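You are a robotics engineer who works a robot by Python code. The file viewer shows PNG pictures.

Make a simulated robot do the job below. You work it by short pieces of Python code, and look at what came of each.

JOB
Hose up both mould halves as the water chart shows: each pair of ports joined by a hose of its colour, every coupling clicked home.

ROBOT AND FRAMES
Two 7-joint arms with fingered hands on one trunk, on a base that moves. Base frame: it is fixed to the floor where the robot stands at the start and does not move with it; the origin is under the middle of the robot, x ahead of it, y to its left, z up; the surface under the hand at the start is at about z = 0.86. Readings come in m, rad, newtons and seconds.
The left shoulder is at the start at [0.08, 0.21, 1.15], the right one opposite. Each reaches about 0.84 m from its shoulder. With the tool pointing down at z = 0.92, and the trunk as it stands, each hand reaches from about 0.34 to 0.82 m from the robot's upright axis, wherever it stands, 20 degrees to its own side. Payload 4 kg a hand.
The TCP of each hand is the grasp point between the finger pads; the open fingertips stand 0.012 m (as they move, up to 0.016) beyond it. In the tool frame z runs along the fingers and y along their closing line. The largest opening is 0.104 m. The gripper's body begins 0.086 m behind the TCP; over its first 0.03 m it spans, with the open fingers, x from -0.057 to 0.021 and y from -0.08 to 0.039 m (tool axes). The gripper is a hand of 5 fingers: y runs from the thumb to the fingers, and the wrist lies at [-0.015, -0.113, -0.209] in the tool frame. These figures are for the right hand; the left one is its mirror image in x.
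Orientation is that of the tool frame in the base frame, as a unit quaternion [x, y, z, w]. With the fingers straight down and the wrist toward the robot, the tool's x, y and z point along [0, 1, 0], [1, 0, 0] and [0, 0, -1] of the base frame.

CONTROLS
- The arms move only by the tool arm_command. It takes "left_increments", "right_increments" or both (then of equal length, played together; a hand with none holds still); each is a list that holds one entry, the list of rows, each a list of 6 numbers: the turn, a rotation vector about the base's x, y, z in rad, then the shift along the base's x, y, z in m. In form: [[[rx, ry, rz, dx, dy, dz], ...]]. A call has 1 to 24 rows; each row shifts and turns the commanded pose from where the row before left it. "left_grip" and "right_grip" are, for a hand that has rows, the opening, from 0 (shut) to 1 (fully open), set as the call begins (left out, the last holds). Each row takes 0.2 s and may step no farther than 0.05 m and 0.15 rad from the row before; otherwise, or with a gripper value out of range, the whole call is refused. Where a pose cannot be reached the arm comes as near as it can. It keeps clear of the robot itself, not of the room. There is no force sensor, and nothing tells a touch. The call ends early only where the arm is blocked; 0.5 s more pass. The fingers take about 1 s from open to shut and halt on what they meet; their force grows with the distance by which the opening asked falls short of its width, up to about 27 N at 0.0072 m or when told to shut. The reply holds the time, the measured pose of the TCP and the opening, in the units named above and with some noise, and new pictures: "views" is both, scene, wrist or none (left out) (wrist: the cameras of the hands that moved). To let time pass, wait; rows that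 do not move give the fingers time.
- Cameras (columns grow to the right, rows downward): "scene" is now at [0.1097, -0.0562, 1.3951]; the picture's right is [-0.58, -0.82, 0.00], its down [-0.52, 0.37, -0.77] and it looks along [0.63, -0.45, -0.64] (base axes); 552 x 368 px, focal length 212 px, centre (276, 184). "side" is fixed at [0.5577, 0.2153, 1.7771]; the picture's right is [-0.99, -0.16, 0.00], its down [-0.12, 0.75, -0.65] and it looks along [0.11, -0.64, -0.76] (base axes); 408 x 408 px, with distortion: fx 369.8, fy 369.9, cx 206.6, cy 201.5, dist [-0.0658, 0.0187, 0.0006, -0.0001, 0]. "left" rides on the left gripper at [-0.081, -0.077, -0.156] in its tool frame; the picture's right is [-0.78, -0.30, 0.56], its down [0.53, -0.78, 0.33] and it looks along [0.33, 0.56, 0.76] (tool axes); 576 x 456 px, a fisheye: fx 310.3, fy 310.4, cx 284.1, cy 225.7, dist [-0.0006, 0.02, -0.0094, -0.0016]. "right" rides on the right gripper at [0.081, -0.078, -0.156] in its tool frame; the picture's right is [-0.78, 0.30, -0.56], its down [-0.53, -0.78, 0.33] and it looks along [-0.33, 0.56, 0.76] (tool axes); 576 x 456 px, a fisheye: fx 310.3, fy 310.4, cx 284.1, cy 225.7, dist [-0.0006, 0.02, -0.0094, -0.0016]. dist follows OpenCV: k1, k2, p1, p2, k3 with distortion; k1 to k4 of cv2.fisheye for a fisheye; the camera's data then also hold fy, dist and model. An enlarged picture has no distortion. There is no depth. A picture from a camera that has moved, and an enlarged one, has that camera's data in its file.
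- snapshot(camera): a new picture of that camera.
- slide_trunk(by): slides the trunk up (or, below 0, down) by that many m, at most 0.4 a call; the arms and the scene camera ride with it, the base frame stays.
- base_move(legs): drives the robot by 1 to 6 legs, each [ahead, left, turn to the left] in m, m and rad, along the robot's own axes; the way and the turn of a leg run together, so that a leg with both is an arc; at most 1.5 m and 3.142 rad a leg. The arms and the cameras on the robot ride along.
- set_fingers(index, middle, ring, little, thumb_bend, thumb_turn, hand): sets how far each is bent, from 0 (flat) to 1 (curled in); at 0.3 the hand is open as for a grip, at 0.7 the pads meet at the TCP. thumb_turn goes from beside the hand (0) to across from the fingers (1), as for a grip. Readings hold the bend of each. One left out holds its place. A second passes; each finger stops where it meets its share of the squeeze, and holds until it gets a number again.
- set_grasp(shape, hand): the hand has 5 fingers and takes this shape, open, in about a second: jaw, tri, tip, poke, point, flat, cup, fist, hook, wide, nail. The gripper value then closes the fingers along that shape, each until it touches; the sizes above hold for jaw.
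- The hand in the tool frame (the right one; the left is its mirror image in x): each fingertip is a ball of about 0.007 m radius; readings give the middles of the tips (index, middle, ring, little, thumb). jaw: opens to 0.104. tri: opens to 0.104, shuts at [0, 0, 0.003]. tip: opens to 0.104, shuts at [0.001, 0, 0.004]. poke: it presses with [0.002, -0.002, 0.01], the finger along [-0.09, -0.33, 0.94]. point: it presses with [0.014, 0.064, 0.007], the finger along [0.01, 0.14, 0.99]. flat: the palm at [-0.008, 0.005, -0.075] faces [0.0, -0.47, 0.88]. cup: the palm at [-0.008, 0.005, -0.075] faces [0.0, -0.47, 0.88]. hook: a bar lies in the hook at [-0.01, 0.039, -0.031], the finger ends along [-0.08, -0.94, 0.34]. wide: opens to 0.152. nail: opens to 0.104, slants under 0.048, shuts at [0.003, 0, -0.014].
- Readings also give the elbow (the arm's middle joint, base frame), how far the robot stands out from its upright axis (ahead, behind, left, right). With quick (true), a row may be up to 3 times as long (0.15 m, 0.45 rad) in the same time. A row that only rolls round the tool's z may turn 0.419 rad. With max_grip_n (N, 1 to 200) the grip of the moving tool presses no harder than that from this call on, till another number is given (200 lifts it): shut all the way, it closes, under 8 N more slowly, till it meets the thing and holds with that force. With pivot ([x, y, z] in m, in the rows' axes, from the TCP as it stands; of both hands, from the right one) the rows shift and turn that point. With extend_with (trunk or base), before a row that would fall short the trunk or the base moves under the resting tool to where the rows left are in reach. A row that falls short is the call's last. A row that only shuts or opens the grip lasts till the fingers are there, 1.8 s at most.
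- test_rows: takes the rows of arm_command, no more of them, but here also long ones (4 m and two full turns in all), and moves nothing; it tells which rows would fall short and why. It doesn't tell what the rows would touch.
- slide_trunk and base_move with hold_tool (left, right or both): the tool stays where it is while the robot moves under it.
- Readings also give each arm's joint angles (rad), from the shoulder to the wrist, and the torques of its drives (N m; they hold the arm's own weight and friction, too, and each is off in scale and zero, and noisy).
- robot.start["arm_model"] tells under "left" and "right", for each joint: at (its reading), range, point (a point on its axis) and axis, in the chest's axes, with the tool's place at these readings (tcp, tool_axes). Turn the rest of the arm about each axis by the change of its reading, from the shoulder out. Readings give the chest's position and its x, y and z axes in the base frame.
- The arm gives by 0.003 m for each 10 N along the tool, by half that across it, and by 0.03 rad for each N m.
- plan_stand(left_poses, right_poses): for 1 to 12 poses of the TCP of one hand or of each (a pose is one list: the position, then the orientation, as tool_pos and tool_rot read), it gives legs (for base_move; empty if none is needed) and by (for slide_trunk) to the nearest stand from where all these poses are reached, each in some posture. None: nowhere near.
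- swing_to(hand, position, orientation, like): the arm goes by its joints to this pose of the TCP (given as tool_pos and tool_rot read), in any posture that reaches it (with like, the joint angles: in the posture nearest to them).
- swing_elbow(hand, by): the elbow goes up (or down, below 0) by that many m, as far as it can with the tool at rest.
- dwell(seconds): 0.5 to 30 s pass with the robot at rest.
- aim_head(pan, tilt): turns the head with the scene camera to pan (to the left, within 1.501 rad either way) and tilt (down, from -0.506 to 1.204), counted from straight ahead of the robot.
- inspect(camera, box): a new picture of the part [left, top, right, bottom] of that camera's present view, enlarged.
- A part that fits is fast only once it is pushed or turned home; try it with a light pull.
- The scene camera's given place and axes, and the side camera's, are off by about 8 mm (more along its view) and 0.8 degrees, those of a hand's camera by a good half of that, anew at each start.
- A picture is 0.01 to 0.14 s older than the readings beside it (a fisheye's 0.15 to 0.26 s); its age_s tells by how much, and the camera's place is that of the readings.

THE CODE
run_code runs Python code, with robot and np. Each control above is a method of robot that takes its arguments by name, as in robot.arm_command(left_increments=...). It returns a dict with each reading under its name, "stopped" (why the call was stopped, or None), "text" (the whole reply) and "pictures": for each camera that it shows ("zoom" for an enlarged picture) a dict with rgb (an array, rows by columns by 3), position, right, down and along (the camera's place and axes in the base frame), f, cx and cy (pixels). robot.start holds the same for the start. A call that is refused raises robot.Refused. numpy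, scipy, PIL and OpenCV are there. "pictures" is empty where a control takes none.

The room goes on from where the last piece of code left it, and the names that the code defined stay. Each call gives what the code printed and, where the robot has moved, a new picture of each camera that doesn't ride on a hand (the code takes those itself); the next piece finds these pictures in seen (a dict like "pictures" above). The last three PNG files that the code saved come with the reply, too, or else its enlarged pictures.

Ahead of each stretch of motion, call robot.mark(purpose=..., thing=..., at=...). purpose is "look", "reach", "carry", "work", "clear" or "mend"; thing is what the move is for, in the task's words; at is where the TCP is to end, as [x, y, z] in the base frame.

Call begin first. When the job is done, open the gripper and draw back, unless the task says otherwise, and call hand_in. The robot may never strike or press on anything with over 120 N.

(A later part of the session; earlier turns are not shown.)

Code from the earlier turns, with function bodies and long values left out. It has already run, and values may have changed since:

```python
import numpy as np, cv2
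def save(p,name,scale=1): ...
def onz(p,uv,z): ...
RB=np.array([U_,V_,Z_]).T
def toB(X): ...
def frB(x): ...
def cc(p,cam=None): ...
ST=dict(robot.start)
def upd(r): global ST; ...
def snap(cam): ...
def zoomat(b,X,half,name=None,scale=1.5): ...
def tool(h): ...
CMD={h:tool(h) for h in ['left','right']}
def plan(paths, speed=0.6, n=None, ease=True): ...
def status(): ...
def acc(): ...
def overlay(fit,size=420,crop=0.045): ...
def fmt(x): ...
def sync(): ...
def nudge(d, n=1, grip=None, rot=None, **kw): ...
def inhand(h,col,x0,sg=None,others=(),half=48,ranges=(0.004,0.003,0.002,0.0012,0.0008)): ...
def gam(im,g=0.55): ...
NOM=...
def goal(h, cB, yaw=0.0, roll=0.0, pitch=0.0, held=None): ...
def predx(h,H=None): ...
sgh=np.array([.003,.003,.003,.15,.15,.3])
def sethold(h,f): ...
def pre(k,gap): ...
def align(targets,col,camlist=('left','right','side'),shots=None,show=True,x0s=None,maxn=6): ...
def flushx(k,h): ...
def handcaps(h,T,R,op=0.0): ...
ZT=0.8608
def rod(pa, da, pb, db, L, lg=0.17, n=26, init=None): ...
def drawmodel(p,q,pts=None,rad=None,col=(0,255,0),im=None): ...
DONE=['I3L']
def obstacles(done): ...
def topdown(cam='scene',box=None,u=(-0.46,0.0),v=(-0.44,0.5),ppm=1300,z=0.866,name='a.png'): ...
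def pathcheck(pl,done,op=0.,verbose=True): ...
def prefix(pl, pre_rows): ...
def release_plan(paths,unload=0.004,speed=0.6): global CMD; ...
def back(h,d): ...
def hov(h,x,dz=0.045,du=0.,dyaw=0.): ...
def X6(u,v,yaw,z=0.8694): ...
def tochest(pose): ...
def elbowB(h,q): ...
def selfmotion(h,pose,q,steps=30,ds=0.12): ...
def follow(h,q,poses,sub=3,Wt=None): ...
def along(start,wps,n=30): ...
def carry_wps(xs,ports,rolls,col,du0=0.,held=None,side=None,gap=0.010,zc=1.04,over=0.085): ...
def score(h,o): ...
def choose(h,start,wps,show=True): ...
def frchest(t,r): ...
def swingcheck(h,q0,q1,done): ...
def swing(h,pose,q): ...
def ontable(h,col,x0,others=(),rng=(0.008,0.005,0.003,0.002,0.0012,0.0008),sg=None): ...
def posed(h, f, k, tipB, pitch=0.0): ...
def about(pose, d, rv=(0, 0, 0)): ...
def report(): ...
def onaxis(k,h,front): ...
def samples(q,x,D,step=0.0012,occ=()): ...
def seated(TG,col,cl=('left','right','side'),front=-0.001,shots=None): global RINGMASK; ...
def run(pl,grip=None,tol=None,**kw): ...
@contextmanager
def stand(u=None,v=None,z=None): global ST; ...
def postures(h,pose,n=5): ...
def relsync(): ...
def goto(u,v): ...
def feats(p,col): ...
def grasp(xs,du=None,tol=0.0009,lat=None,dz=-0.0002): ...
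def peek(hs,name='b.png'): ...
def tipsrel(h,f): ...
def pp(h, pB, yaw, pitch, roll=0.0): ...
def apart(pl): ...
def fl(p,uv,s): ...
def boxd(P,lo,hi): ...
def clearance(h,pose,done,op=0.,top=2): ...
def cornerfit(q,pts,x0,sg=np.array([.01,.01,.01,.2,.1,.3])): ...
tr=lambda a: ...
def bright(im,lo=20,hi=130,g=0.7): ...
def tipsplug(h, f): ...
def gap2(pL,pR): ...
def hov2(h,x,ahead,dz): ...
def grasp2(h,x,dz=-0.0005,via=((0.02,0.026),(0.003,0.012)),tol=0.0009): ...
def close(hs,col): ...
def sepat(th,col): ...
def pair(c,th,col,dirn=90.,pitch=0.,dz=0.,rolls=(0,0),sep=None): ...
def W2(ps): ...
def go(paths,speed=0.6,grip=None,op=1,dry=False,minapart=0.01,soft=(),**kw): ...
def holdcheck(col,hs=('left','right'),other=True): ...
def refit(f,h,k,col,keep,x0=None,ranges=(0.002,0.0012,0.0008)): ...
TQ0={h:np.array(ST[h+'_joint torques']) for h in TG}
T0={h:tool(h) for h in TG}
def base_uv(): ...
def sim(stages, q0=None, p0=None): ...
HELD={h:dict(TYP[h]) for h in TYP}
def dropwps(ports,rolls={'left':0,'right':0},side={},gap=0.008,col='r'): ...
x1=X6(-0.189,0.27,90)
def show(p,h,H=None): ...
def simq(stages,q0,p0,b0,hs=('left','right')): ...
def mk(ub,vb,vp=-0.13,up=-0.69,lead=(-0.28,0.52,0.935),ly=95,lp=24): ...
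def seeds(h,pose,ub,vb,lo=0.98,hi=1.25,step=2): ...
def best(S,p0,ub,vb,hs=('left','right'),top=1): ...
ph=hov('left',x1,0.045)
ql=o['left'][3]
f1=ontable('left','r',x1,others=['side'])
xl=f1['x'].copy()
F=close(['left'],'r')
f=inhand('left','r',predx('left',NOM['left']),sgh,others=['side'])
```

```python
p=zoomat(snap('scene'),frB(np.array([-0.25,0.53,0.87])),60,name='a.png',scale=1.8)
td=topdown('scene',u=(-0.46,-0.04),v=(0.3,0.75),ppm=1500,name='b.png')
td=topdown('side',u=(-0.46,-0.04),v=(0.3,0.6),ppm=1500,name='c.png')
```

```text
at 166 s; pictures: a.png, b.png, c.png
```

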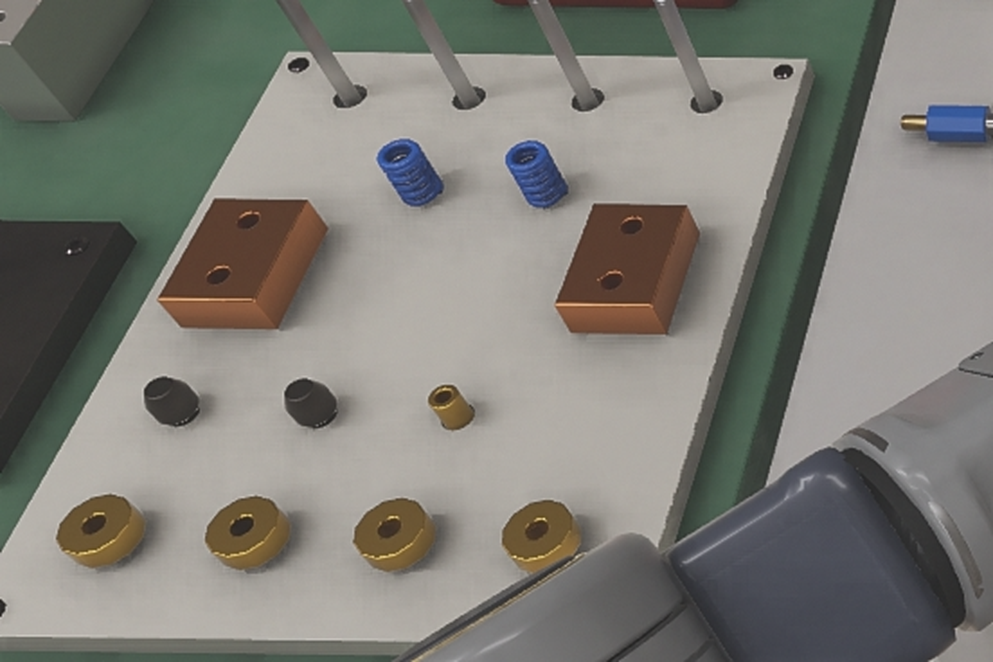

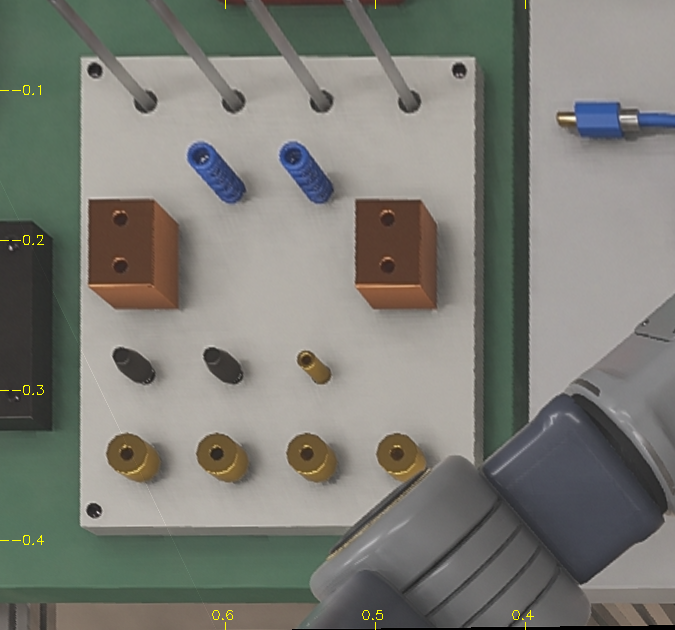

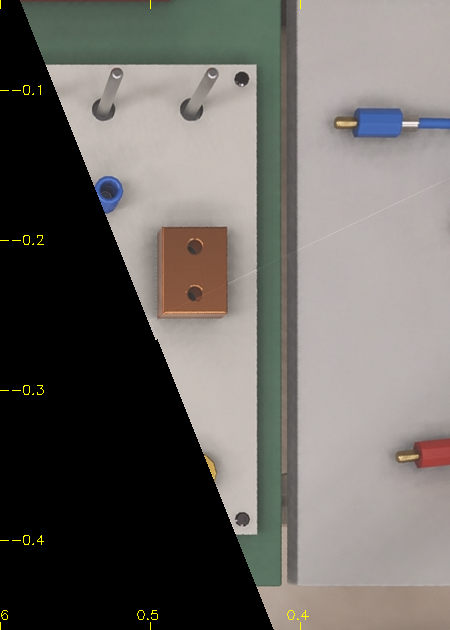

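```python
def clearance(h,pose,done,op=0.,top=2):
    P,Rr,Nm=handcaps(h,*pose,op); out={}
    if done:
        Po,Ro,No=obstacles(done); D=np.linalg.norm(P[:,None]-Po[None],axis=2)-Rr[:,None]-Ro[None]
        for n in set(No): d=D[:,No==n].min(1); i=d.argmin(); out[str(n)]=(round(d[i]*1000),str(Nm[i]))
    b=toB(np.r_[ST['robot x, y, heading'][:2],0]); tips=np.isin(Nm,['index','thumb'])&(P[:,0]>-0.42)
    for nm,lo,hi,skip in [('face',[0,-0.385,0.86],[0.12,0.385,1.043],False),('table',[-0.44,-1.3,0.82],[0.3,1.3,ZT],tips),('leg',[-0.395,-0.46,0],[-0.33,-0.33,0.83],False),
                          ('base',[b[0]-0.27,b[1]-0.2,0],[b[0]+0.275,b[1]+0.2,0.26],False),('green low',[-0.40,0.445,0.86],[-0.15,0.9,0.905],False),('green posts',[-0.125,0.46,0.86],[0.1,0.9,0.975],False)]:
        d=np.where(skip,9,boxd(P,lo,hi)-Rr); out[nm]=(round(d.min()*1000),str(Nm[d.argmin()]))
    return sorted(((v[0],k,v[1]) for k,v in out.items()))[:top]
sync()
pull=[goal('left',[-0.197,0.302,0.885],92,0,9),goal('left',[-0.235,0.40,0.925],95,0,21),goal('left',[-0.28,0.515,0.945],96,0,26)]
xt=X6(-0.213,-0.012,-87)
rw=[goal('right',[-0.238,-0.12,1.04],-42),goal('right',[-0.23,-0.075,1.0],-64),hov('right',xt,0.055)]
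pl=go({'left':pull,'right':rw},speed=0.45,dry=True)
```

```text
left 17 rows [(18, 'green low', 'thumb', 11), (33, 'table', 'middle', 0), (94, 'green posts', 'index', 11)]
right 17 rows [(32, 'hose I3L', 'index', 13), (50, 'hose O3K', 'index', 16), (88, 'table', 'middle', 16)]
hands apart 85
every row is in reach
left fingertips at the last pose, as now bent (base frame): [[0.649, 0.061, 0.942], [0.627, 0.01, 0.976], [0.624, 0.012, 0.994], [0.624, 0.012, 1.007], [0.622, 0.063, 0.943]]
rig
left {'s': np.float64(0.3624240234405942), 'mg': np.float64(0.36), 'j6': np.float64(1.43), 'elz': np.float64(1.02), 'inn': np.float64(0.22), 'err': np.float64(0.0), 'qend': array([ 0.79,  0.56, -1.35,  1.45, -0.69, -1.53,  0.24])}
right {'s': np.float64(0.43084146837745757), 'mg': np.float64(0.43), 'j6': np.float64(0.9), 'elz': np.float64(1.09), 'inn': np.float64(0.28), 'err': np.float64(0.0), 'qend': array([ 0.22,  0.92, -1.35,  1.24, -0.03, -1.58,  0.67])}
at 166 s; pictures: scene, side
```

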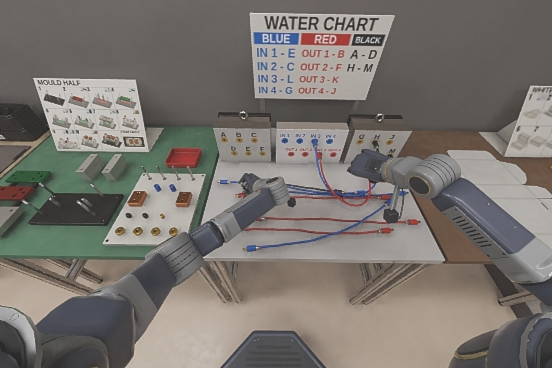

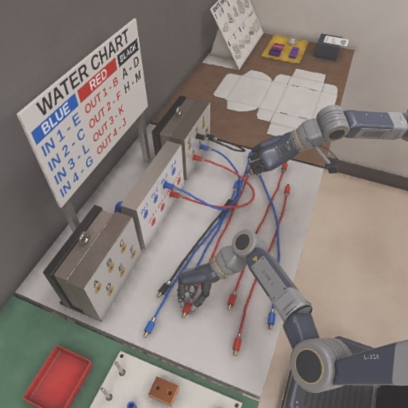

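```python
robot.mark(purpose='carry',thing='red hose for OUT 4 - J, drawn out from under the fitted hoses',at=pull[-1][0].tolist())
r=go({'left':pull,'right':rw},speed=0.45); status()
td=topdown('scene',name='c.png'); holdcheck('r',hs=('left',),other=False); save(snap('right'),'b.png')
```

```text
left 17 rows [(18, 'green low', 'thumb', 11), (33, 'table', 'middle', 0), (94, 'green posts', 'index', 11)]
right 17 rows [(32, 'hose I3L', 'index', 13), (50, 'hose O3K', 'index', 16), (88, 'table', 'middle', 16)]
hands apart 85
left tcp [-0.2811  0.5097  0.9436] err mm [-0.7  0.9 -0.9] rot err deg [-0.18 -0.09 -0.18] w 0.0167 elbow [-0.63  0.47  1.02] q [ 0.81  0.55 -1.36  1.47 -0.7  -1.52  0.24]
right tcp [-0.2139 -0.0055  0.9278] err mm [-0.7  1.1  0.5] rot err deg [-0.11  0.11 -0.02] w 0.0311 elbow [-0.5  -0.14  1.09] q [ 0.22  0.91 -1.34  1.25 -0.04 -1.59  0.66]
left w 0.0167 tilt 40.7 side -0.2 index [-4.  13.5  0.4] thumb [ -3.3 -14.5  -0.1] [(48, 49)]
at 171 s; pictures: scene, side, c.png, a.png, b.png
```

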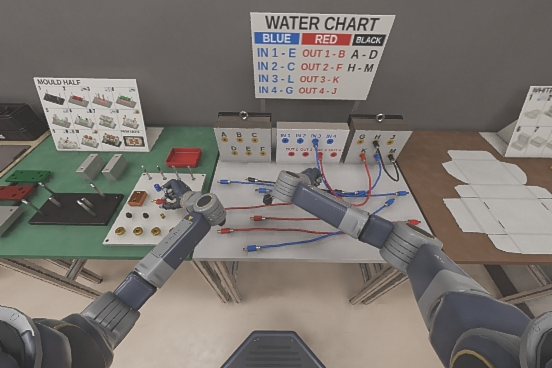

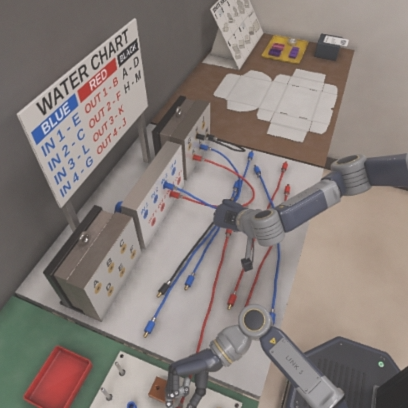

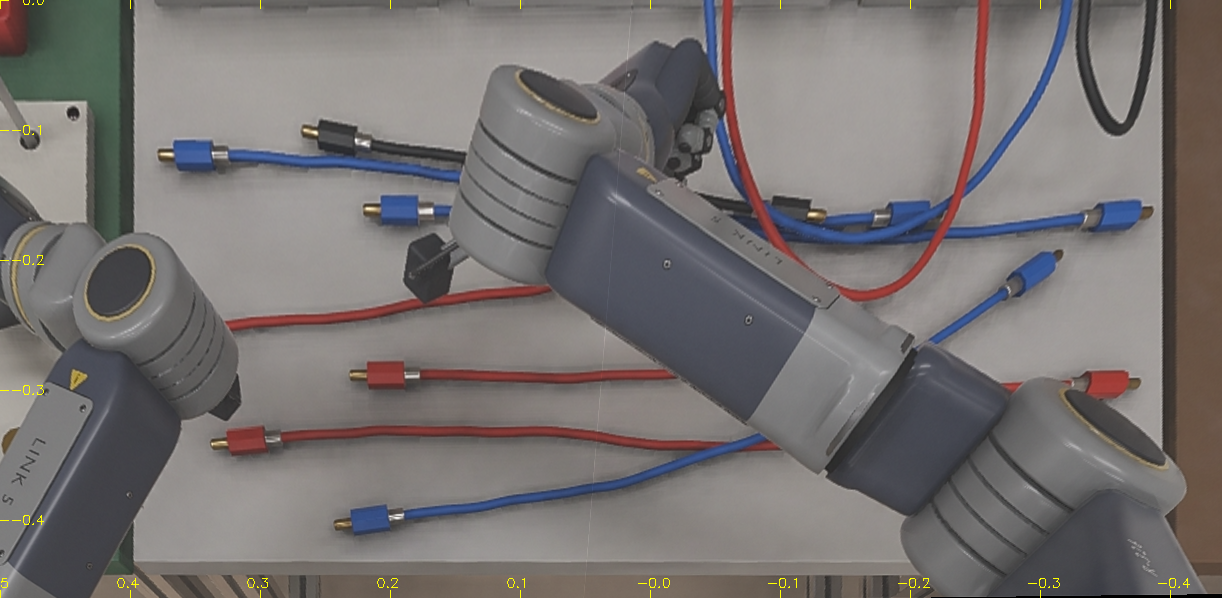

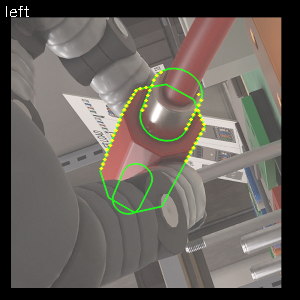

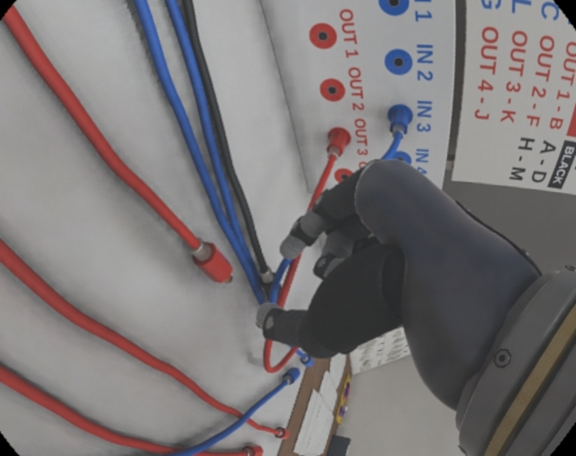

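```python
b=snap('right'); X=toB(onz(cc(b),np.array([213.,263.]),0.8694)); print(X)
f2=ontable('right','r',X6(X[0],X[1],-85)); save(overlay(f2),'a.png')
xr=f2['x'].copy(); xr[2]=0.8692; xr[4]=0
print(clearance('right',hov('right',xr,0),DONE,1,4))
# the blue hose next to it
for uv in [(222,225),(235,255),(247,280)]: print(toB(onz(cc(b),np.array(uv,float),0.864)))
```

```text
[-0.2085 -0.0111  0.8703]
right u -0.2085 v -0.0116 z 0.8701 yaw -81.8 pitch -0.3 roll 0.6 [(83, 83)] [ 0. -0.]
[(33, 'table', 'middle'), (41, 'hose I3L', 'little'), (42, 'hose O3K', 'index'), (145, 'plug O3', 'ring')]
[-0.178  -0.0063  0.8649]
[-0.1814 -0.0393  0.8649]
[-0.184  -0.0736  0.8649]
at 171 s; pictures: a.png
```

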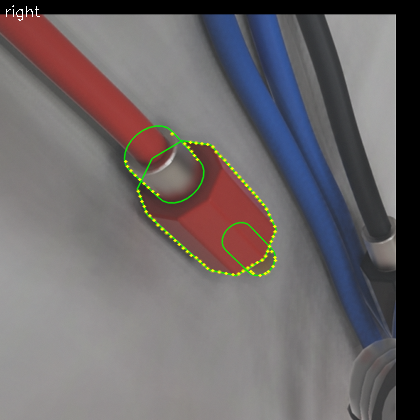

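```python
xr[1]-=0.0005
robot.mark(purpose='reach',thing='other coupling of the red hose',at=hov('right',xr,0.0)[0].tolist())
keep=CMD['left']
grasp({'right':xr},lat={'right':-0.003},dz=-0.0007)
F=close(['right'],'r'); print(fmt(F['right']['x']))
```

```text
right pinch error mm [ 0.7 -0.8  2.3]
corrected ['right']
right w 0.0058 tilt 40.9 side 0.1 index [-1.8 14.4 -0.7] thumb [ -3.6 -15.2   1.6] [(47, 48)]
u -0.2094 v -0.0110 z 0.8686 yaw -81.5 pitch -0.5 roll 0.8
at 174 s; pictures: scene, side, a.png
```

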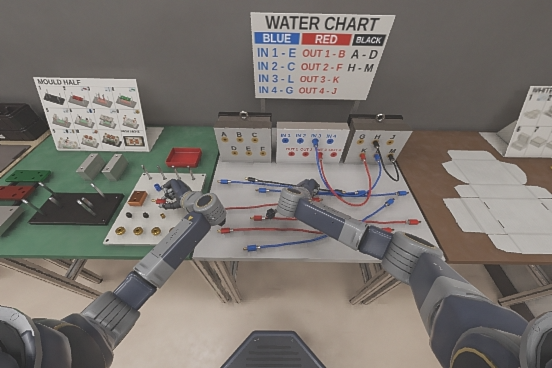

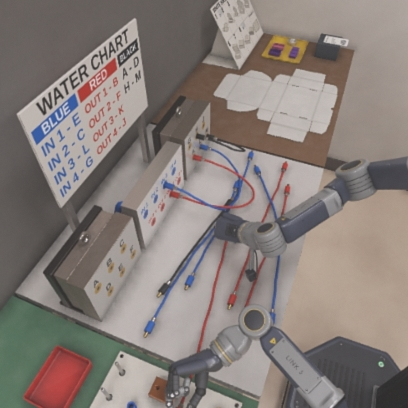

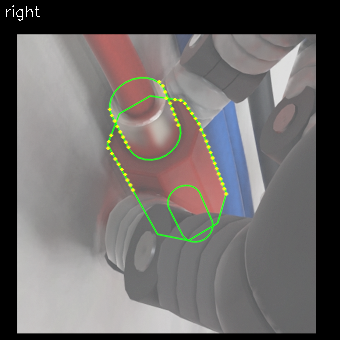

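```python
def pr(c,th,col,dirn=90.,pitch=0.,dz=0.,rolls=(0,0)):
    te=np.degrees(np.arccos(np.cos(np.radians(th))*np.cos(np.radians(pitch)))); return pair(c,th,col,dirn,pitch,dz,rolls,sep=sepat(te,col))
sync()
w1=(goal('left',[-0.283,0.503,0.97],94,0,26),goal('right',[-0.222,-0.012,0.925],-80,0,17))
lift=[w1,pr([-0.255,0.24,1.01],14,'r',95,22),pr([-0.25,0.15,1.07],45,'r',90,20)]
for p in lift: print(show(p[0],'left',HELD['left']),show(p[1],'right',HELD['right']))
DW=dropwps({'left':'O4','right':'J'},rolls={'left':-5,'right':0})
m2=pr([-0.125,-0.19,1.07],70,'r',90,15); print(show(m2[0],'left',HELD['left']),show(m2[1],'right',HELD['right']))
_=sim([W2(lift),('base',-0.69,-0.15),{'left':[m2[0]]+DW['left'],'right':[m2[1]]+DW['right']}])
pl=go(W2(lift),speed=0.5,dry=True)
```

```text
([-0.283, 0.503, 0.97], np.float64(94.0), np.float64(26.0)) ([-0.222, -0.012, 0.925], np.float64(-80.0), np.float64(17.0))
([-0.278, 0.498, 1.01], np.float64(81.0), np.float64(22.0)) ([-0.232, -0.018, 1.01], np.float64(-71.0), np.float64(22.0))
([-0.25, 0.372, 1.07], np.float64(45.0), np.float64(20.0)) ([-0.25, -0.072, 1.07], np.float64(-45.0), np.float64(20.0))
([-0.125, -0.021, 1.07], np.float64(20.0), np.float64(15.0)) ([-0.125, -0.359, 1.07], np.float64(-20.0), np.float64(15.0))
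0 left margin 0.45 j6 1.17 elbow low 1.02 in 0.34 err 0.0 [ 1.   0.7 -1.5  2.  -0.1 -1.2 -0.4] [-0.64  0.53  1.05]
0 right margin 0.27 j6 1.26 elbow low 1.08 in 0.27 err 0.0 [ 0.9  1.2 -1.7  2.  -0.  -1.3  0.1] [-0.57 -0.3   1.16]
   apart (250, 'camera', 'camera')
2 left margin 0.53 j6 0.59 elbow low 1.06 in 0.34 err 0.0 [ 0.5  1.  -1.5  1.1  1.3 -0.6 -1.3] [-0.39  0.19  1.13]
2 right margin 0.01 j6 -0.44 elbow low 1.17 in 0.35 err 0.0 [ 0.5  1.8 -2.6  1.2  0.8  0.4  0.2] [-0.37 -0.51  1.37]
   apart (144, 'ring', 'index')
left 18 rows [(30, 'green low', 'thumb', 0), (53, 'table', 'camera', 0), (111, 'green posts', 'index', 0)]
right 18 rows [(36, 'table', 'middle', 0), (41, 'hose O3K', 'index', 1), (44, 'hose I3L', 'little', 0)]
hands apart 69
every row is in reach
left fingertips at the last pose, as now bent (base frame): [[0.64, -0.095, 1.069], [0.589, -0.108, 1.107], [0.59, -0.105, 1.125], [0.591, -0.103, 1.138], [0.626, -0.071, 1.07]]

left {'s': np.float64(0.4182712856556144), 'mg': np.float64(0.45), 'j6': np.float64(1.17), 'elz': np.float64(1.02), 'inn': np.float64(0.34), 'err': np.float64(0.0), 'qend': array([ 1.03,  0.73, -1.47,  2.04, -0.06, -1.17, -0.38])}
right {'s': np.float64(0.2752907095722734), 'mg': np.float64(0.28), 'j6': np.float64(1.26), 'elz': np.float64(1.08), 'inn': np.float64(0.27), 'err': np.float64(0.0), 'qend': array([ 0.93,  1.15, -1.73,  2.04, -0.01, -1.26,  0.13])}
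at 174 s; pictures: scene, side
```

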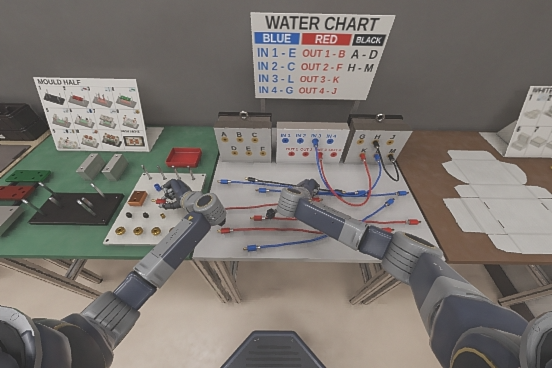

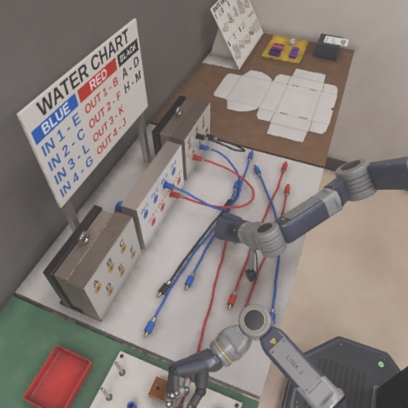

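```python
def elbowopts(h,pose,q,S,b0,P0,rng=(-0.16,0.04)):
    with stand(*b0):
        z0=elbowB(h,q)[2]; SM=[(qq,elbowB(h,qq)[2]-z0) for qq in selfmotion(h,pose,q,10,0.12)]
    for qq,dz in SM:
        if rng[0]<dz<rng[1]:
            o=simq(S,{h:qq},P0,b0,hs=(h,))[h]; print(h,round(dz,3),str([(a['mg'],a['j6'],a['elz'],a['err']) for a in o]).replace('np.float64',''),o[-1]['qend'])
b0=base_uv()
qR=follow('right',ST['right_joint angles'],pl['right'][1])[-1][0]
for vp in (-0.15,-0.19):
    S=[('base',-0.69,vp),{'left':[m2[0]]+DW['left'],'right':[m2[1]]+DW['right']}]
    elbowopts('right',lift[-1][1],qR,S,b0,{'left':lift[-1][0],'right':lift[-1][1]})
```

```text
right 0.022 [((0.06), (-0.42), (1.19), (0.0))] [ 0.53  1.8  -2.51  1.23  0.7   0.42  0.25]
right 0.0 [((0.03), (-0.43), (1.17), (0.0))] [ 0.51  1.81 -2.54  1.23  0.76  0.43  0.22]
right -0.021 [((0.01), (-0.44), (1.15), (0.0))] [ 0.5   1.82 -2.56  1.23  0.79  0.44  0.2 ]
right -0.041 [((0.01), (-0.44), (1.13), (0.0))] [ 0.5   1.81 -2.55  1.23  0.79  0.44  0.2 ]
right -0.061 [((0.01), (-0.44), (1.11), (0.0))] [ 0.5   1.82 -2.56  1.23  0.79  0.44  0.2 ]
right -0.079 [((0.52), (0.31), (1.09), (0.0))] [ 0.8   1.29 -1.65  1.23  1.91 -0.6  -1.7 ]
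right -0.096 [((0.52), (0.46), (1.07), (0.0))] [ 0.81  1.23 -1.56  1.23  1.79 -0.66 -1.67]
right -0.111 [((0.52), (0.58), (1.06), (0.0))] [ 0.8   1.17 -1.47  1.23  1.69 -0.72 -1.65]
right -0.125 [((0.52), (0.69), (1.04), (0.0))] [ 0.79  1.11 -1.38  1.23  1.6  -0.78 -1.65]
right -0.137 [((0.52), (0.77), (1.03), (0.0))] [ 0.78  1.05 -1.29  1.23  1.52 -0.84 -1.65]
right -0.147 [((0.52), (0.85), (1.02), (0.0))] [ 0.76  1.   -1.21  1.23  1.45 -0.89 -1.65]
right 0.022 [((0.04), (-0.35), (1.19), (0.0))] [ 0.43  1.81 -2.53  1.25  0.84  0.35  0.19]
right 0.0 [((0.02), (-0.36), (1.17), (0.0))] [ 0.42  1.82 -2.55  1.25  0.88  0.36  0.16]
right -0.021 [((0.0), (-0.37), (1.15), (0.0))] [ 0.41  1.83 -2.56  1.25  0.91  0.37  0.14]
right -0.041 [((0.02), (-0.36), (1.13), (0.0))] [ 0.43  1.82 -2.54  1.25  0.87  0.36  0.17]
right -0.061 [((0.52), (0.27), (1.11), (0.0))] [ 0.72  1.34 -1.73  1.25  1.88 -0.5  -1.57]
right -0.079 [((0.52), (0.41), (1.09), (0.0))] [ 0.73  1.28 -1.64  1.25  1.77 -0.56 -1.53]
right -0.096 [((0.52), (0.53), (1.07), (0.0))] [ 0.73  1.21 -1.55  1.25  1.66 -0.63 -1.52]
right -0.111 [((0.52), (0.62), (1.05), (0.0))] [ 0.72  1.15 -1.46  1.25  1.57 -0.69 -1.51]
right -0.125 [((0.52), (0.7), (1.04), (0.0))] [ 0.71  1.09 -1.37  1.25  1.49 -0.75 -1.52]
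right -0.137 [((0.52), (0.78), (1.03), (0.0))] [ 0.7   1.04 -1.29  1.25  1.42 -0.81 -1.53]
right -0.147 [((0.52), (0.84), (1.02), (0.0))] [ 0.68  0.99 -1.21  1.25  1.36 -0.86 -1.54]
at 174 s; pictures: none, as the robot has not moved
```

```python
robot.mark(purpose='carry',thing='red hose to OUT 4 and J',at=goal('left',pre('O4',0.008))[0].tolist())
r=go(W2(lift),speed=0.5)
r=upd(robot.swing_elbow(hand='right',by=-0.115)); status()
holdcheck('r')
```

```text
left 18 rows [(30, 'green low', 'thumb', 0), (53, 'table', 'camera', 0), (111, 'green posts', 'index', 0)]
right 18 rows [(36, 'table', 'middle', 0), (41, 'hose O3K', 'index', 1), (44, 'hose I3L', 'little', 0)]
hands apart 69
left tcp [-0.254  0.368  1.07 ] err mm [ 0.1 -0.8 -1. ] rot err deg [ 0.03  0.1  -0.13] w 0.0172 elbow [-0.64  0.53  1.06] q [ 1.03  0.73 -1.48  2.04 -0.06 -1.16 -0.38]
right tcp [-0.256  -0.0712  1.0684] err mm [-0.3 -2.5 -2.8] rot err deg [-0.27  0.82 -0.46] w 0.0082 elbow [-0.62 -0.24  1.05] q [ 0.93  0.71 -1.46  2.04 -0.13 -1.26 -0.33]
left w 0.0172 tilt 36.0 side 0.5 index [-3.5 13.4 -0.8] thumb [ -2.8 -13.2   0.5] [(48, 48)]
right w 0.0082 tilt 38.8 side -0.9 index [-2.4 12.7 -0.6] thumb [ -3.7 -14.    1.1] [(50, 51)]
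at 180 s; pictures: scene, side, a.png
```

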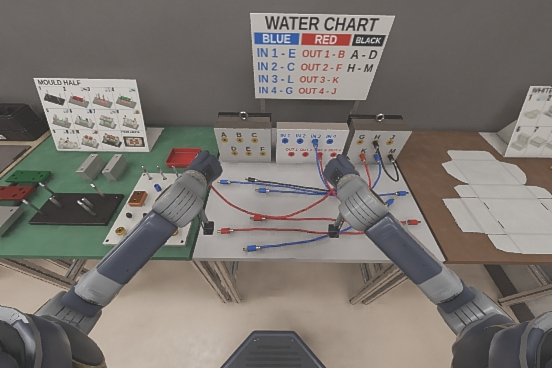

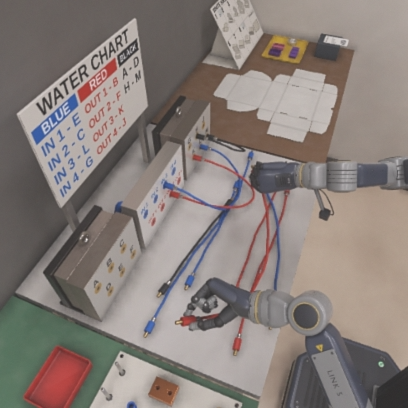

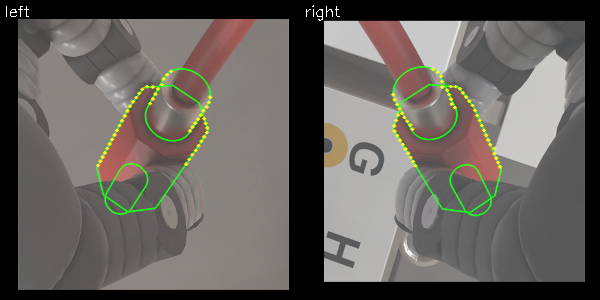

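```python
goto(-0.69,-0.17)
print(show(CMD['left'],'left',HELD['left']),show(CMD['right'],'right',HELD['right']))
DW=dropwps({'left':'O4','right':'J'},rolls={'left':-5,'right':0})
m2=pr([-0.118,-0.205,1.065],74,'r',90,16); print(show(m2[0],'left',HELD['left']),show(m2[1],'right',HELD['right']))
W={'left':[m2[0]]+DW['left'],'right':[m2[1]]+DW['right']}
pl=go(W,speed=0.5,op=0,dry=True)
```

```text
base [-0.6968 -0.1703] -0.34
([-0.143, 0.06, 1.071], np.float64(43.8), np.float64(24.7)) ([-0.149, -0.387, 1.066], np.float64(-46.7), np.float64(21.6))
([-0.118, -0.047, 1.065], np.float64(16.0), np.float64(16.0)) ([-0.118, -0.363, 1.065], np.float64(-16.0), np.float64(16.0))
left 18 rows [(26, 'face', 'little', 17), (29, 'hose O3K', 'thumb', 17), (29, 'plug O3', 'thumb', 17)]
right 18 rows [(30, 'face', 'little', 17), (30, 'hose HM', 'index', 17), (32, 'plug H', 'index', 17)]
hands apart 141
every row is in reach
left fingertips at the last pose, as now bent (base frame): [[0.732, -0.605, 0.914], [0.706, -0.588, 0.97], [0.715, -0.589, 0.986], [0.722, -0.59, 0.997], [0.739, -0.579, 0.918]]
left {'s': np.float64(0.5378714452725538), 'mg': np.float64(0.54), 'j6': np.float64(0.7), 'elz': np.float64(1.06), 'inn': np.float64(0.34), 'err': np.float64(0.0), 'qend': array([ 0.46,  1.05, -1.4 ,  1.06,  1.33, -0.7 , -1.37])}
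right {'s': np.float64(0.5246906332268733), 'mg': np.float64(0.53), 'j6': np.float64(0.62), 'elz': np.float64(1.06), 'inn': np.float64(0.38), 'err': np.float64(0.0), 'qend': array([ 0.71,  1.17, -1.43,  1.18,  1.68, -0.76, -1.62])}
at 184 s; pictures: scene, side
```

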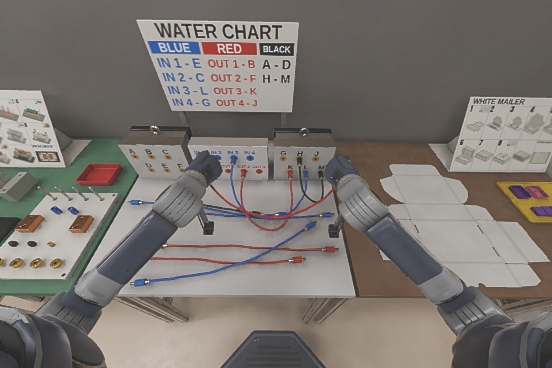

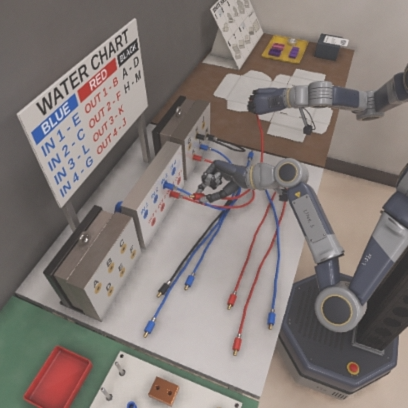

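```python
r=go(W,speed=0.5,op=0); status()
TG={'left':'O4','right':'J'}; FRONTCUT=-0.001
A_,sh_=align(TG,'r',maxn=4)
```

```text
left 18 rows [(26, 'face', 'little', 17), (29, 'hose O3K', 'thumb', 17), (29, 'plug O3', 'thumb', 17)]
right 18 rows [(30, 'face', 'little', 17), (30, 'hose HM', 'index', 17), (32, 'plug H', 'index', 17)]
hands apart 141
left tcp [-0.0429 -0.1029  0.918 ] err mm [-1.5  2.   0.9] rot err deg [-0.01  0.01 -0.09] w 0.0172 elbow [-0.4   0.17  1.13] q [ 0.48  1.04 -1.39  1.09  1.3  -0.7  -1.36]
right tcp [-0.0404 -0.3173  0.9903] err mm [ 0.7 -0.1  1.1] rot err deg [ 0.01 -0.08 -0.01] w 0.0072 elbow [-0.42 -0.58  1.16] q [ 0.72  1.17 -1.43  1.2   1.65 -0.76 -1.59]
left O4 tip mm [-7.2 -0.3  0.9] front [-21.5   0.1   0.4] yaw -1.7 pitch 2.1 [(43, 45), (58, 61), (62, 63)] sh [ 0.1 -0.1 -0.1  0.1 -0.  -0.2] in tool [3.4 1.9 7.2] [0.83  0.033 0.556]
right J tip mm [-8.3  2.   0.7] front [-22.6   2.   -0.1] yaw -0.2 pitch 3.1 [(49, 50), (44, 46), (53, 58)] sh [-0.1 -0.1  0.   0.2 -0.1 -0.1] in tool [-0.3  0.9  7.6] [-0.812 -0.019  0.583]
at 188 s; pictures: scene, side, a.png
```

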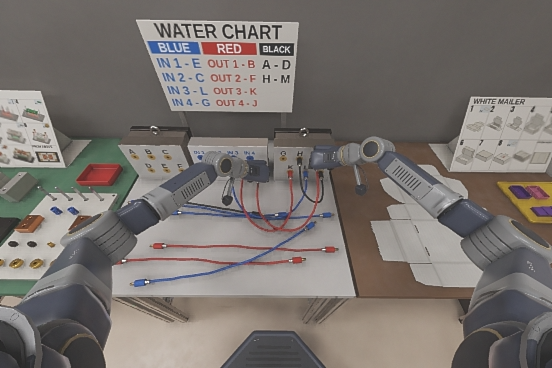

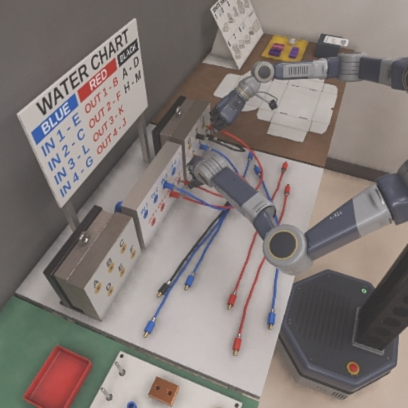

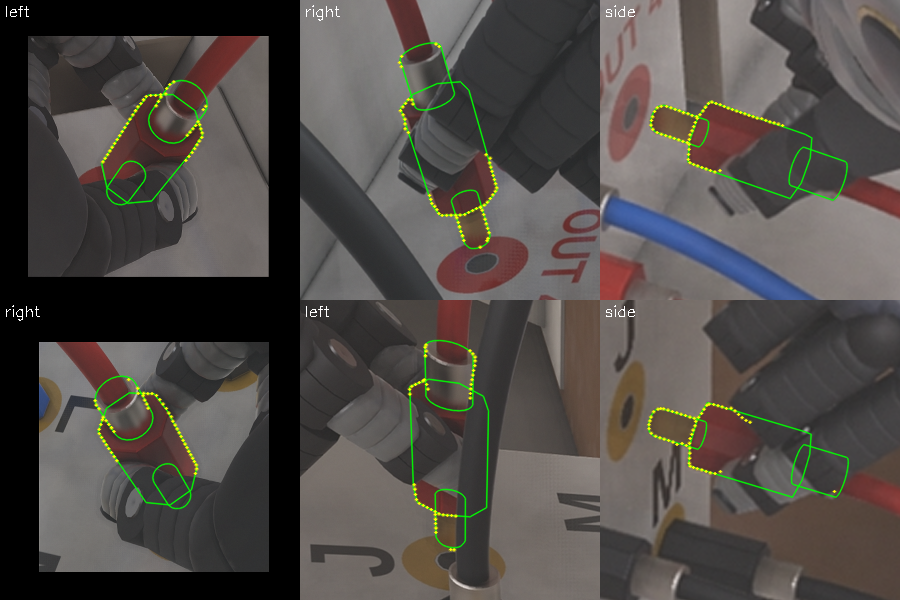

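```python
for h in TG: sethold(h,A_[h]); tipsplug(h,A_[h])
robot.mark(purpose='work',thing='red hose couplings into OUT 4 and J',at=goal('left',pre('O4',-0.0143))[0].tolist())
r=run(plan({h:[posed(h,A_[h],TG[h],[-0.002,0,0],np.radians(1.0))] for h in TG},n=2,ease=False))
A_,sh_=align(TG,'r',maxn=4)
```

```text
left w 0.0172 tilt 33.8 side 1.9 index [-5.1 12.   1.1] thumb [ -6.3 -14.6   2.9] [(43, 45), (58, 61), (62, 63)]
right w 0.0072 tilt 35.7 side -1.1 index [-4.2 12.  -0.5] thumb [ -3.1 -14.9   2.2] [(49, 50), (44, 46), (53, 58)]
left O4 tip mm [-1.8 -0.1  0.3] front [-16.1  -0.2  -0.1] yaw 0.1 pitch 1.6 [(45, 45), (51, 55), (57, 58)] sh [ 0.2 -0.2  0.1  0.1 -0.1 -0.2] in tool [3.6 1.9 7.4] [0.837 0.034 0.546]
right J tip mm [-1.6 -0.7  0.6] front [-15.9  -0.4   0. ] yaw -1.0 pitch 2.4 [(48, 51), (45, 47), (54, 58)] sh [ 0.1 -0.   0.2  0.2 -0.1 -0. ] in tool [-0.2  0.9  7.9] [-0.826 -0.033  0.562]
at 190 s; pictures: scene, side, a.png
```

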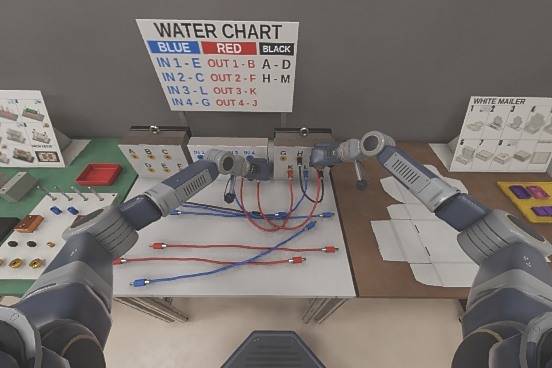

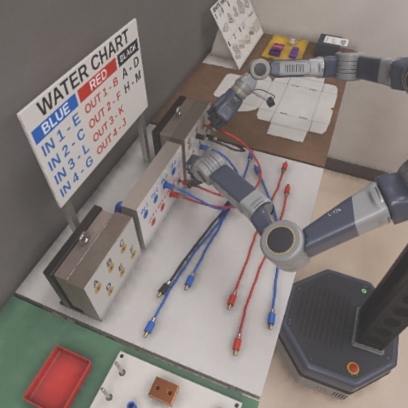

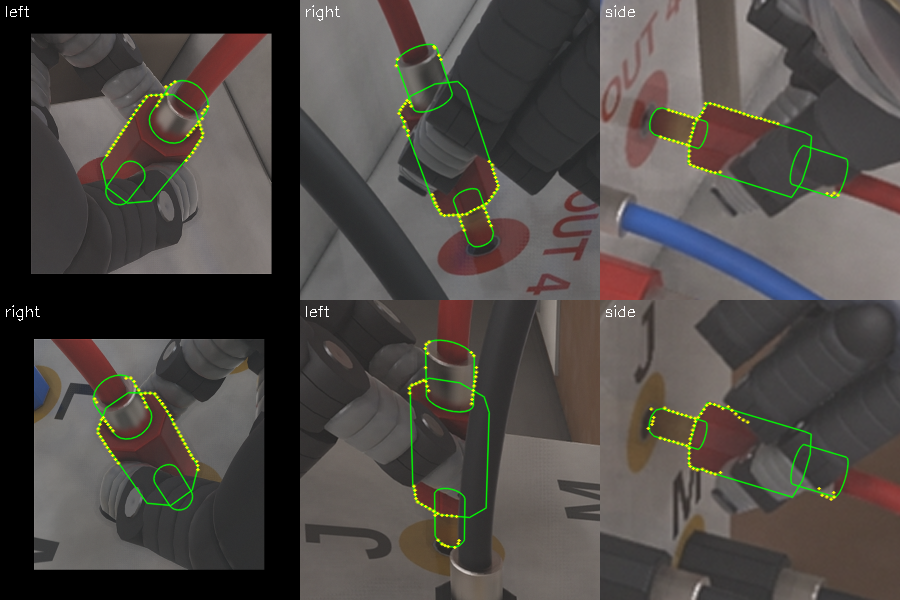

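```python
def push(TG,A_,col,first=0.011,over=0.013,lat={'left':0.002,'right':0.0},check=True):
    global TQ0,T0,FRONTCUT,S_
    for h in TG: sethold(h,A_[h])
    TQ0={h:np.array(ST[h+'_joint torques']) for h in TG}; T0={h:tool(h) for h in TG}
    nudge({h:[first,-A_[h]['tip'][1]*0.7,-A_[h]['tip'][2]*0.5] for h in TG},n=3,tol=0.03); report()
    mv={h:((tool(h)[0]-T0[h][0])@RB)[0] for h in TG}
    if check and min(mv.values())<first-0.0035: print('not entered?'); return False
    nudge({h:[-A_[h]['front'][0]+over-first,lat.get(h,0.),0] for h in TG},n=4,tol=0.03); report()
    FRONTCUT=-0.003; S_=seated(TG,col); return True
push(TG,A_,'r')
```

```text
left moved [10.3  0.7 -1.8] force [ 5.6 -0.7  0.1] 0.0175
right moved [ 8.5  2.1 -2.3] force [7.9 0.1 0.2] 0.0087
left moved [14.8 -1.3  1. ] force [18.4  0.9  2.2] 0.0173
right moved [14.8  2.2  1. ] force [24.9  2.1 -0.3] 0.0071
left O4 front mm [-4.5 -0.5 -0.2] sd 0.23 yaw 4.0 pitch -0.3 [(26, 30), (22, 23), (24, 24)] in tool [0.5 0.3 5.9] [ 0.82  -0.041  0.57 ]
right J front mm [-6.2  1.  -0.5] sd 0.19 yaw -6.0 pitch 2.3 [(37, 40), (15, 16), (36, 44)] in tool [3.3 1.  6.3] [-0.826 -0.13   0.548]
at 192 s; pictures: scene, side, a.png
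```

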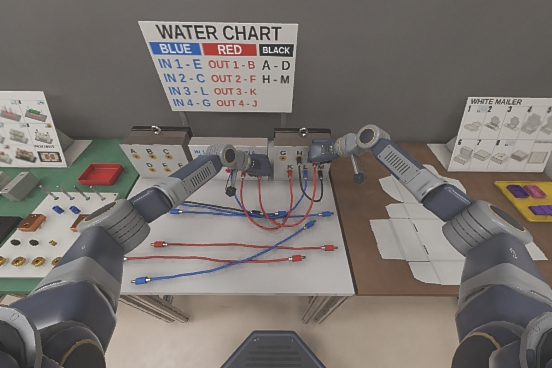

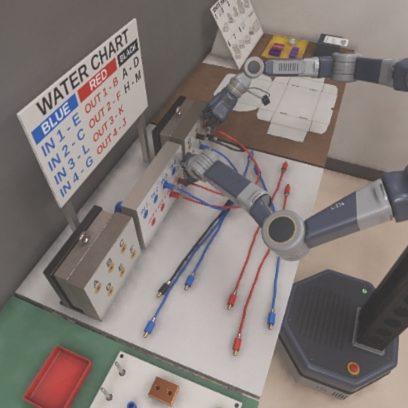

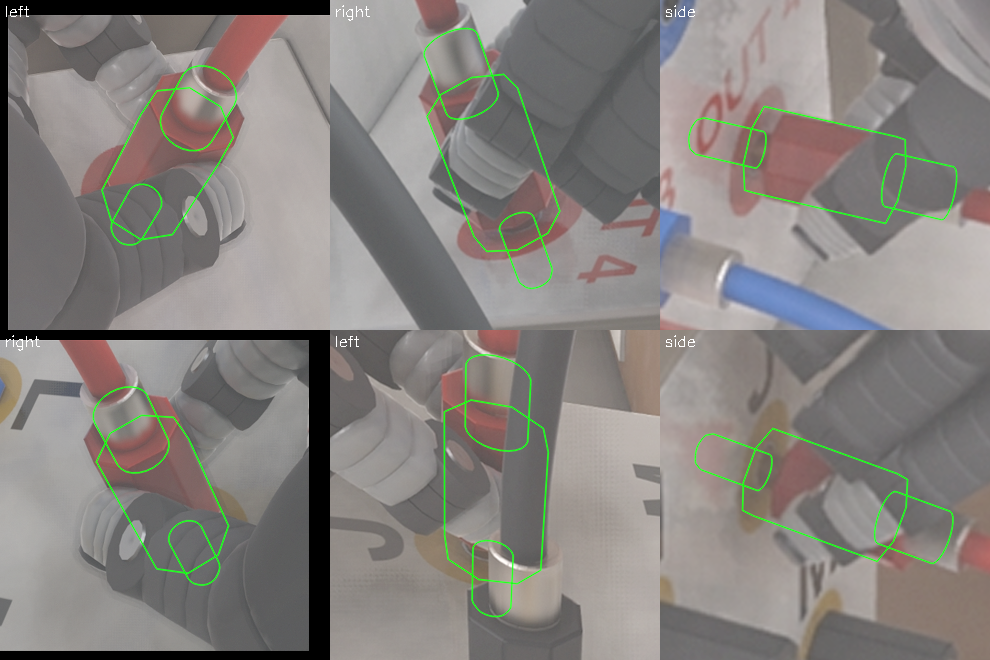

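```python
nudge({'left':[0.002,0.0022,0],'right':[0.001,-0.0035,0.0006]},n=2,tol=0.03); report()
S_=seated(TG,'r',front=-0.002)
```

```text
left moved [18.7 -1.2  2.5] force [16.1  4.7  2.1] 0.0173
right moved [14.5  2.5 -0.3] force [26.4 -1.3 -2.2] 0.0073
left O4 front mm [-1.5 -0.3  0.1] sd 0.23 yaw 2.3 pitch -0.7 [(32, 35), (22, 22), (16, 17)] in tool [-0.6  0.7  5.8] [ 0.812 -0.015  0.583]
right J front mm [-6.   0.9 -0.6] sd 0.26 yaw -6.0 pitch 2.2 [(32, 38), (12, 12), (36, 43)] in tool [4.9 1.7 6. ] [-0.825 -0.136  0.549]
at 193 s; pictures: scene, side, a.png
```

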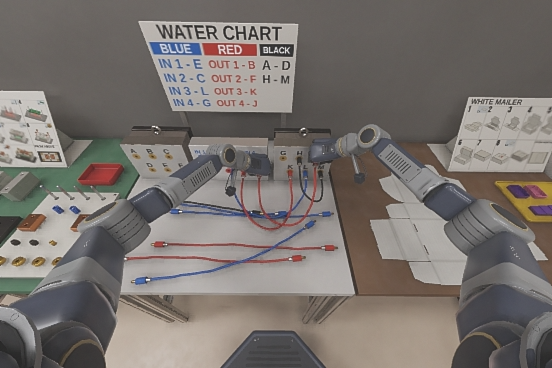

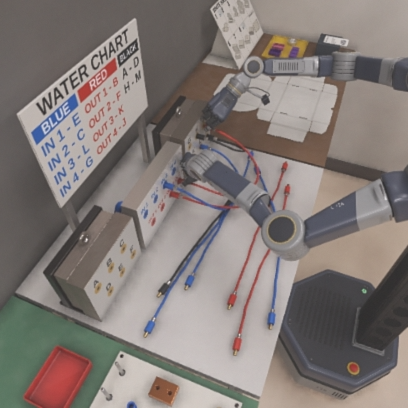

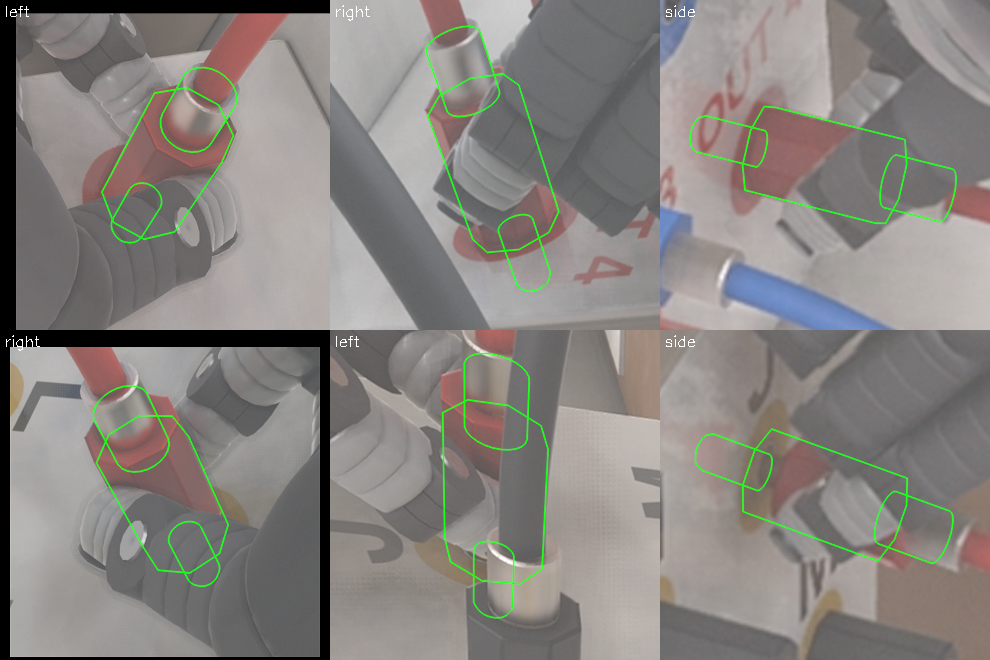

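```python
r=run(plan({'left':[about(CMD['left'],[0.003,0.001,0])],'right':[about(CMD['right'],[-0.001,-0.004,0.001],[0,0,3])]},n=3,ease=False),tol=0.03); report()
S_=seated(TG,'r',front=-0.002)
for h in TG: tipsplug(h,S_[h])
```

```text
left moved [20.8  1.   1.4] force [21.2  7.3  1.5] 0.0173
right moved [17.7 -1.1  1.1] force [18.7 -4.9  0.1] 0.0074
left O4 front mm [-0.6 -0.2  0.2] sd 0.23 yaw 1.5 pitch -0.9 [(33, 34), (23, 24), (14, 15)] in tool [-1.   0.9  5.6] [ 0.805 -0.009  0.594]
right J front mm [-4.1  0.3  0.2] sd 0.17 yaw -2.9 pitch -1.0 [(42, 49), (28, 29), (44, 46)] in tool [5.3 3.  5.3] [-0.79  -0.137  0.598]
left w 0.0173 tilt 36.4 side -0.5 index [-3.3 11.   2.1] thumb [ -5.3 -13.    0.3] [(33, 34), (23, 24), (14, 15)]
right w 0.0074 tilt 37.1 side -7.9 index [ 2.4 11.8  3.4] thumb [ -3.1 -13.8   0.1] [(42, 49), (28, 29), (44, 46)]
at 194 s; pictures: scene, side, a.png
```

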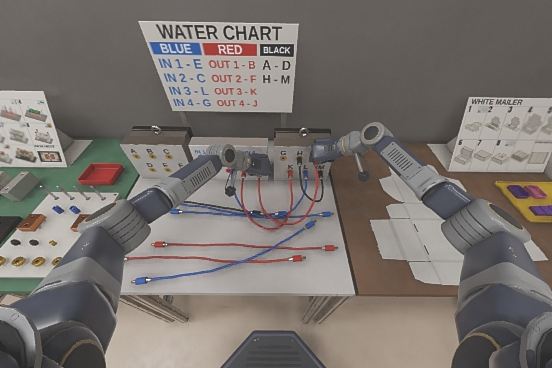

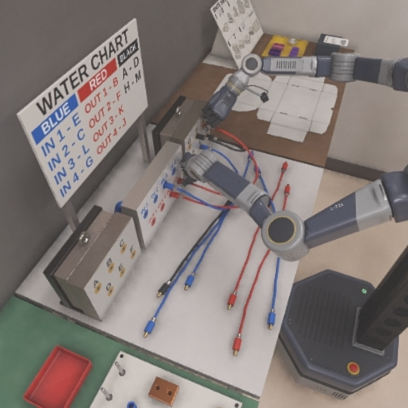

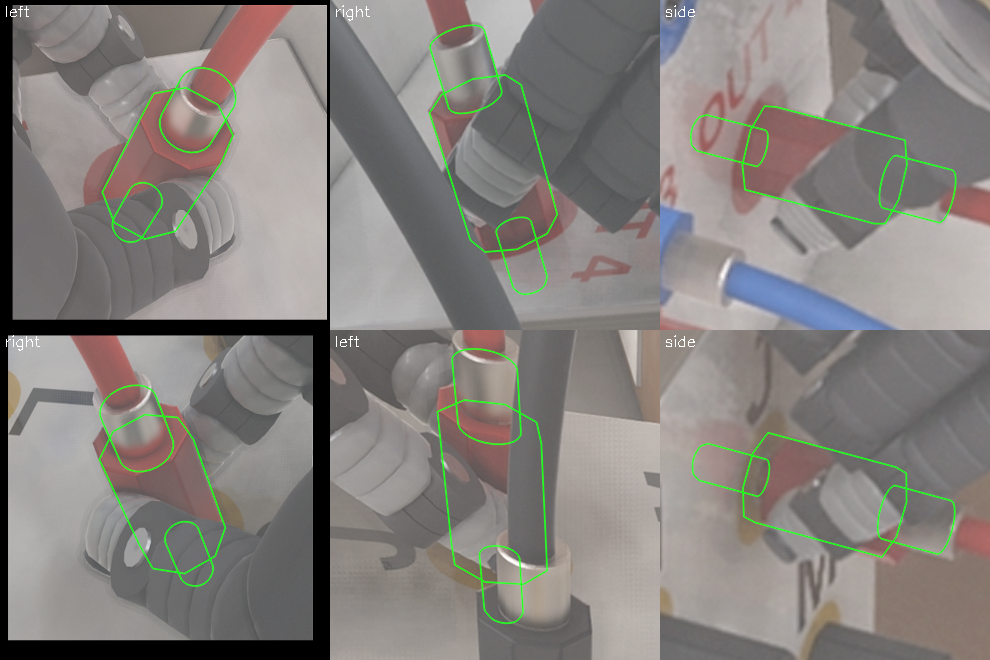

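```python
r=run(plan({'left':[about(CMD['left'],[0.003,0.0005,0])],'right':[about(CMD['right'],[0.008,-0.002,0],[0,0,1])]},n=3,ease=False),tol=0.03); report()
S_=seated(TG,'r',front=-0.001)
for h in TG: tipsplug(h,S_[h])
```

```text
left moved [21.1  0.9  1.5] force [27.8  4.8  1.3] 0.0173
right moved [22.8 -3.1  1.5] force [23.2 -5.6  2.4] 0.0076
left O4 front mm [-1.2 -0.1  0.3] sd 0.22 yaw 1.3 pitch -0.9 [(35, 35), (26, 27), (14, 14)] in tool [-1.6  0.6  5. ] [ 0.804 -0.006  0.595]
right J front mm [-0.1 -0.1  0.1] sd 0.18 yaw -0.8 pitch -1.1 [(43, 45), (28, 28), (26, 27)] in tool [5.2 3.6 4.6] [-0.793 -0.125  0.596]
left w 0.0173 tilt 36.5 side -0.3 index [-2.4 11.3  2. ] thumb [ -4.3 -14.4   0.1] [(35, 35), (26, 27), (14, 14)]
right w 0.0076 tilt 36.9 side -7.2 index [ 2.8 11.5  2. ] thumb [ -2.1 -13.4  -0.1] [(43, 45), (28, 28), (26, 27)]
at 195 s; pictures: scene, side, a.png
```

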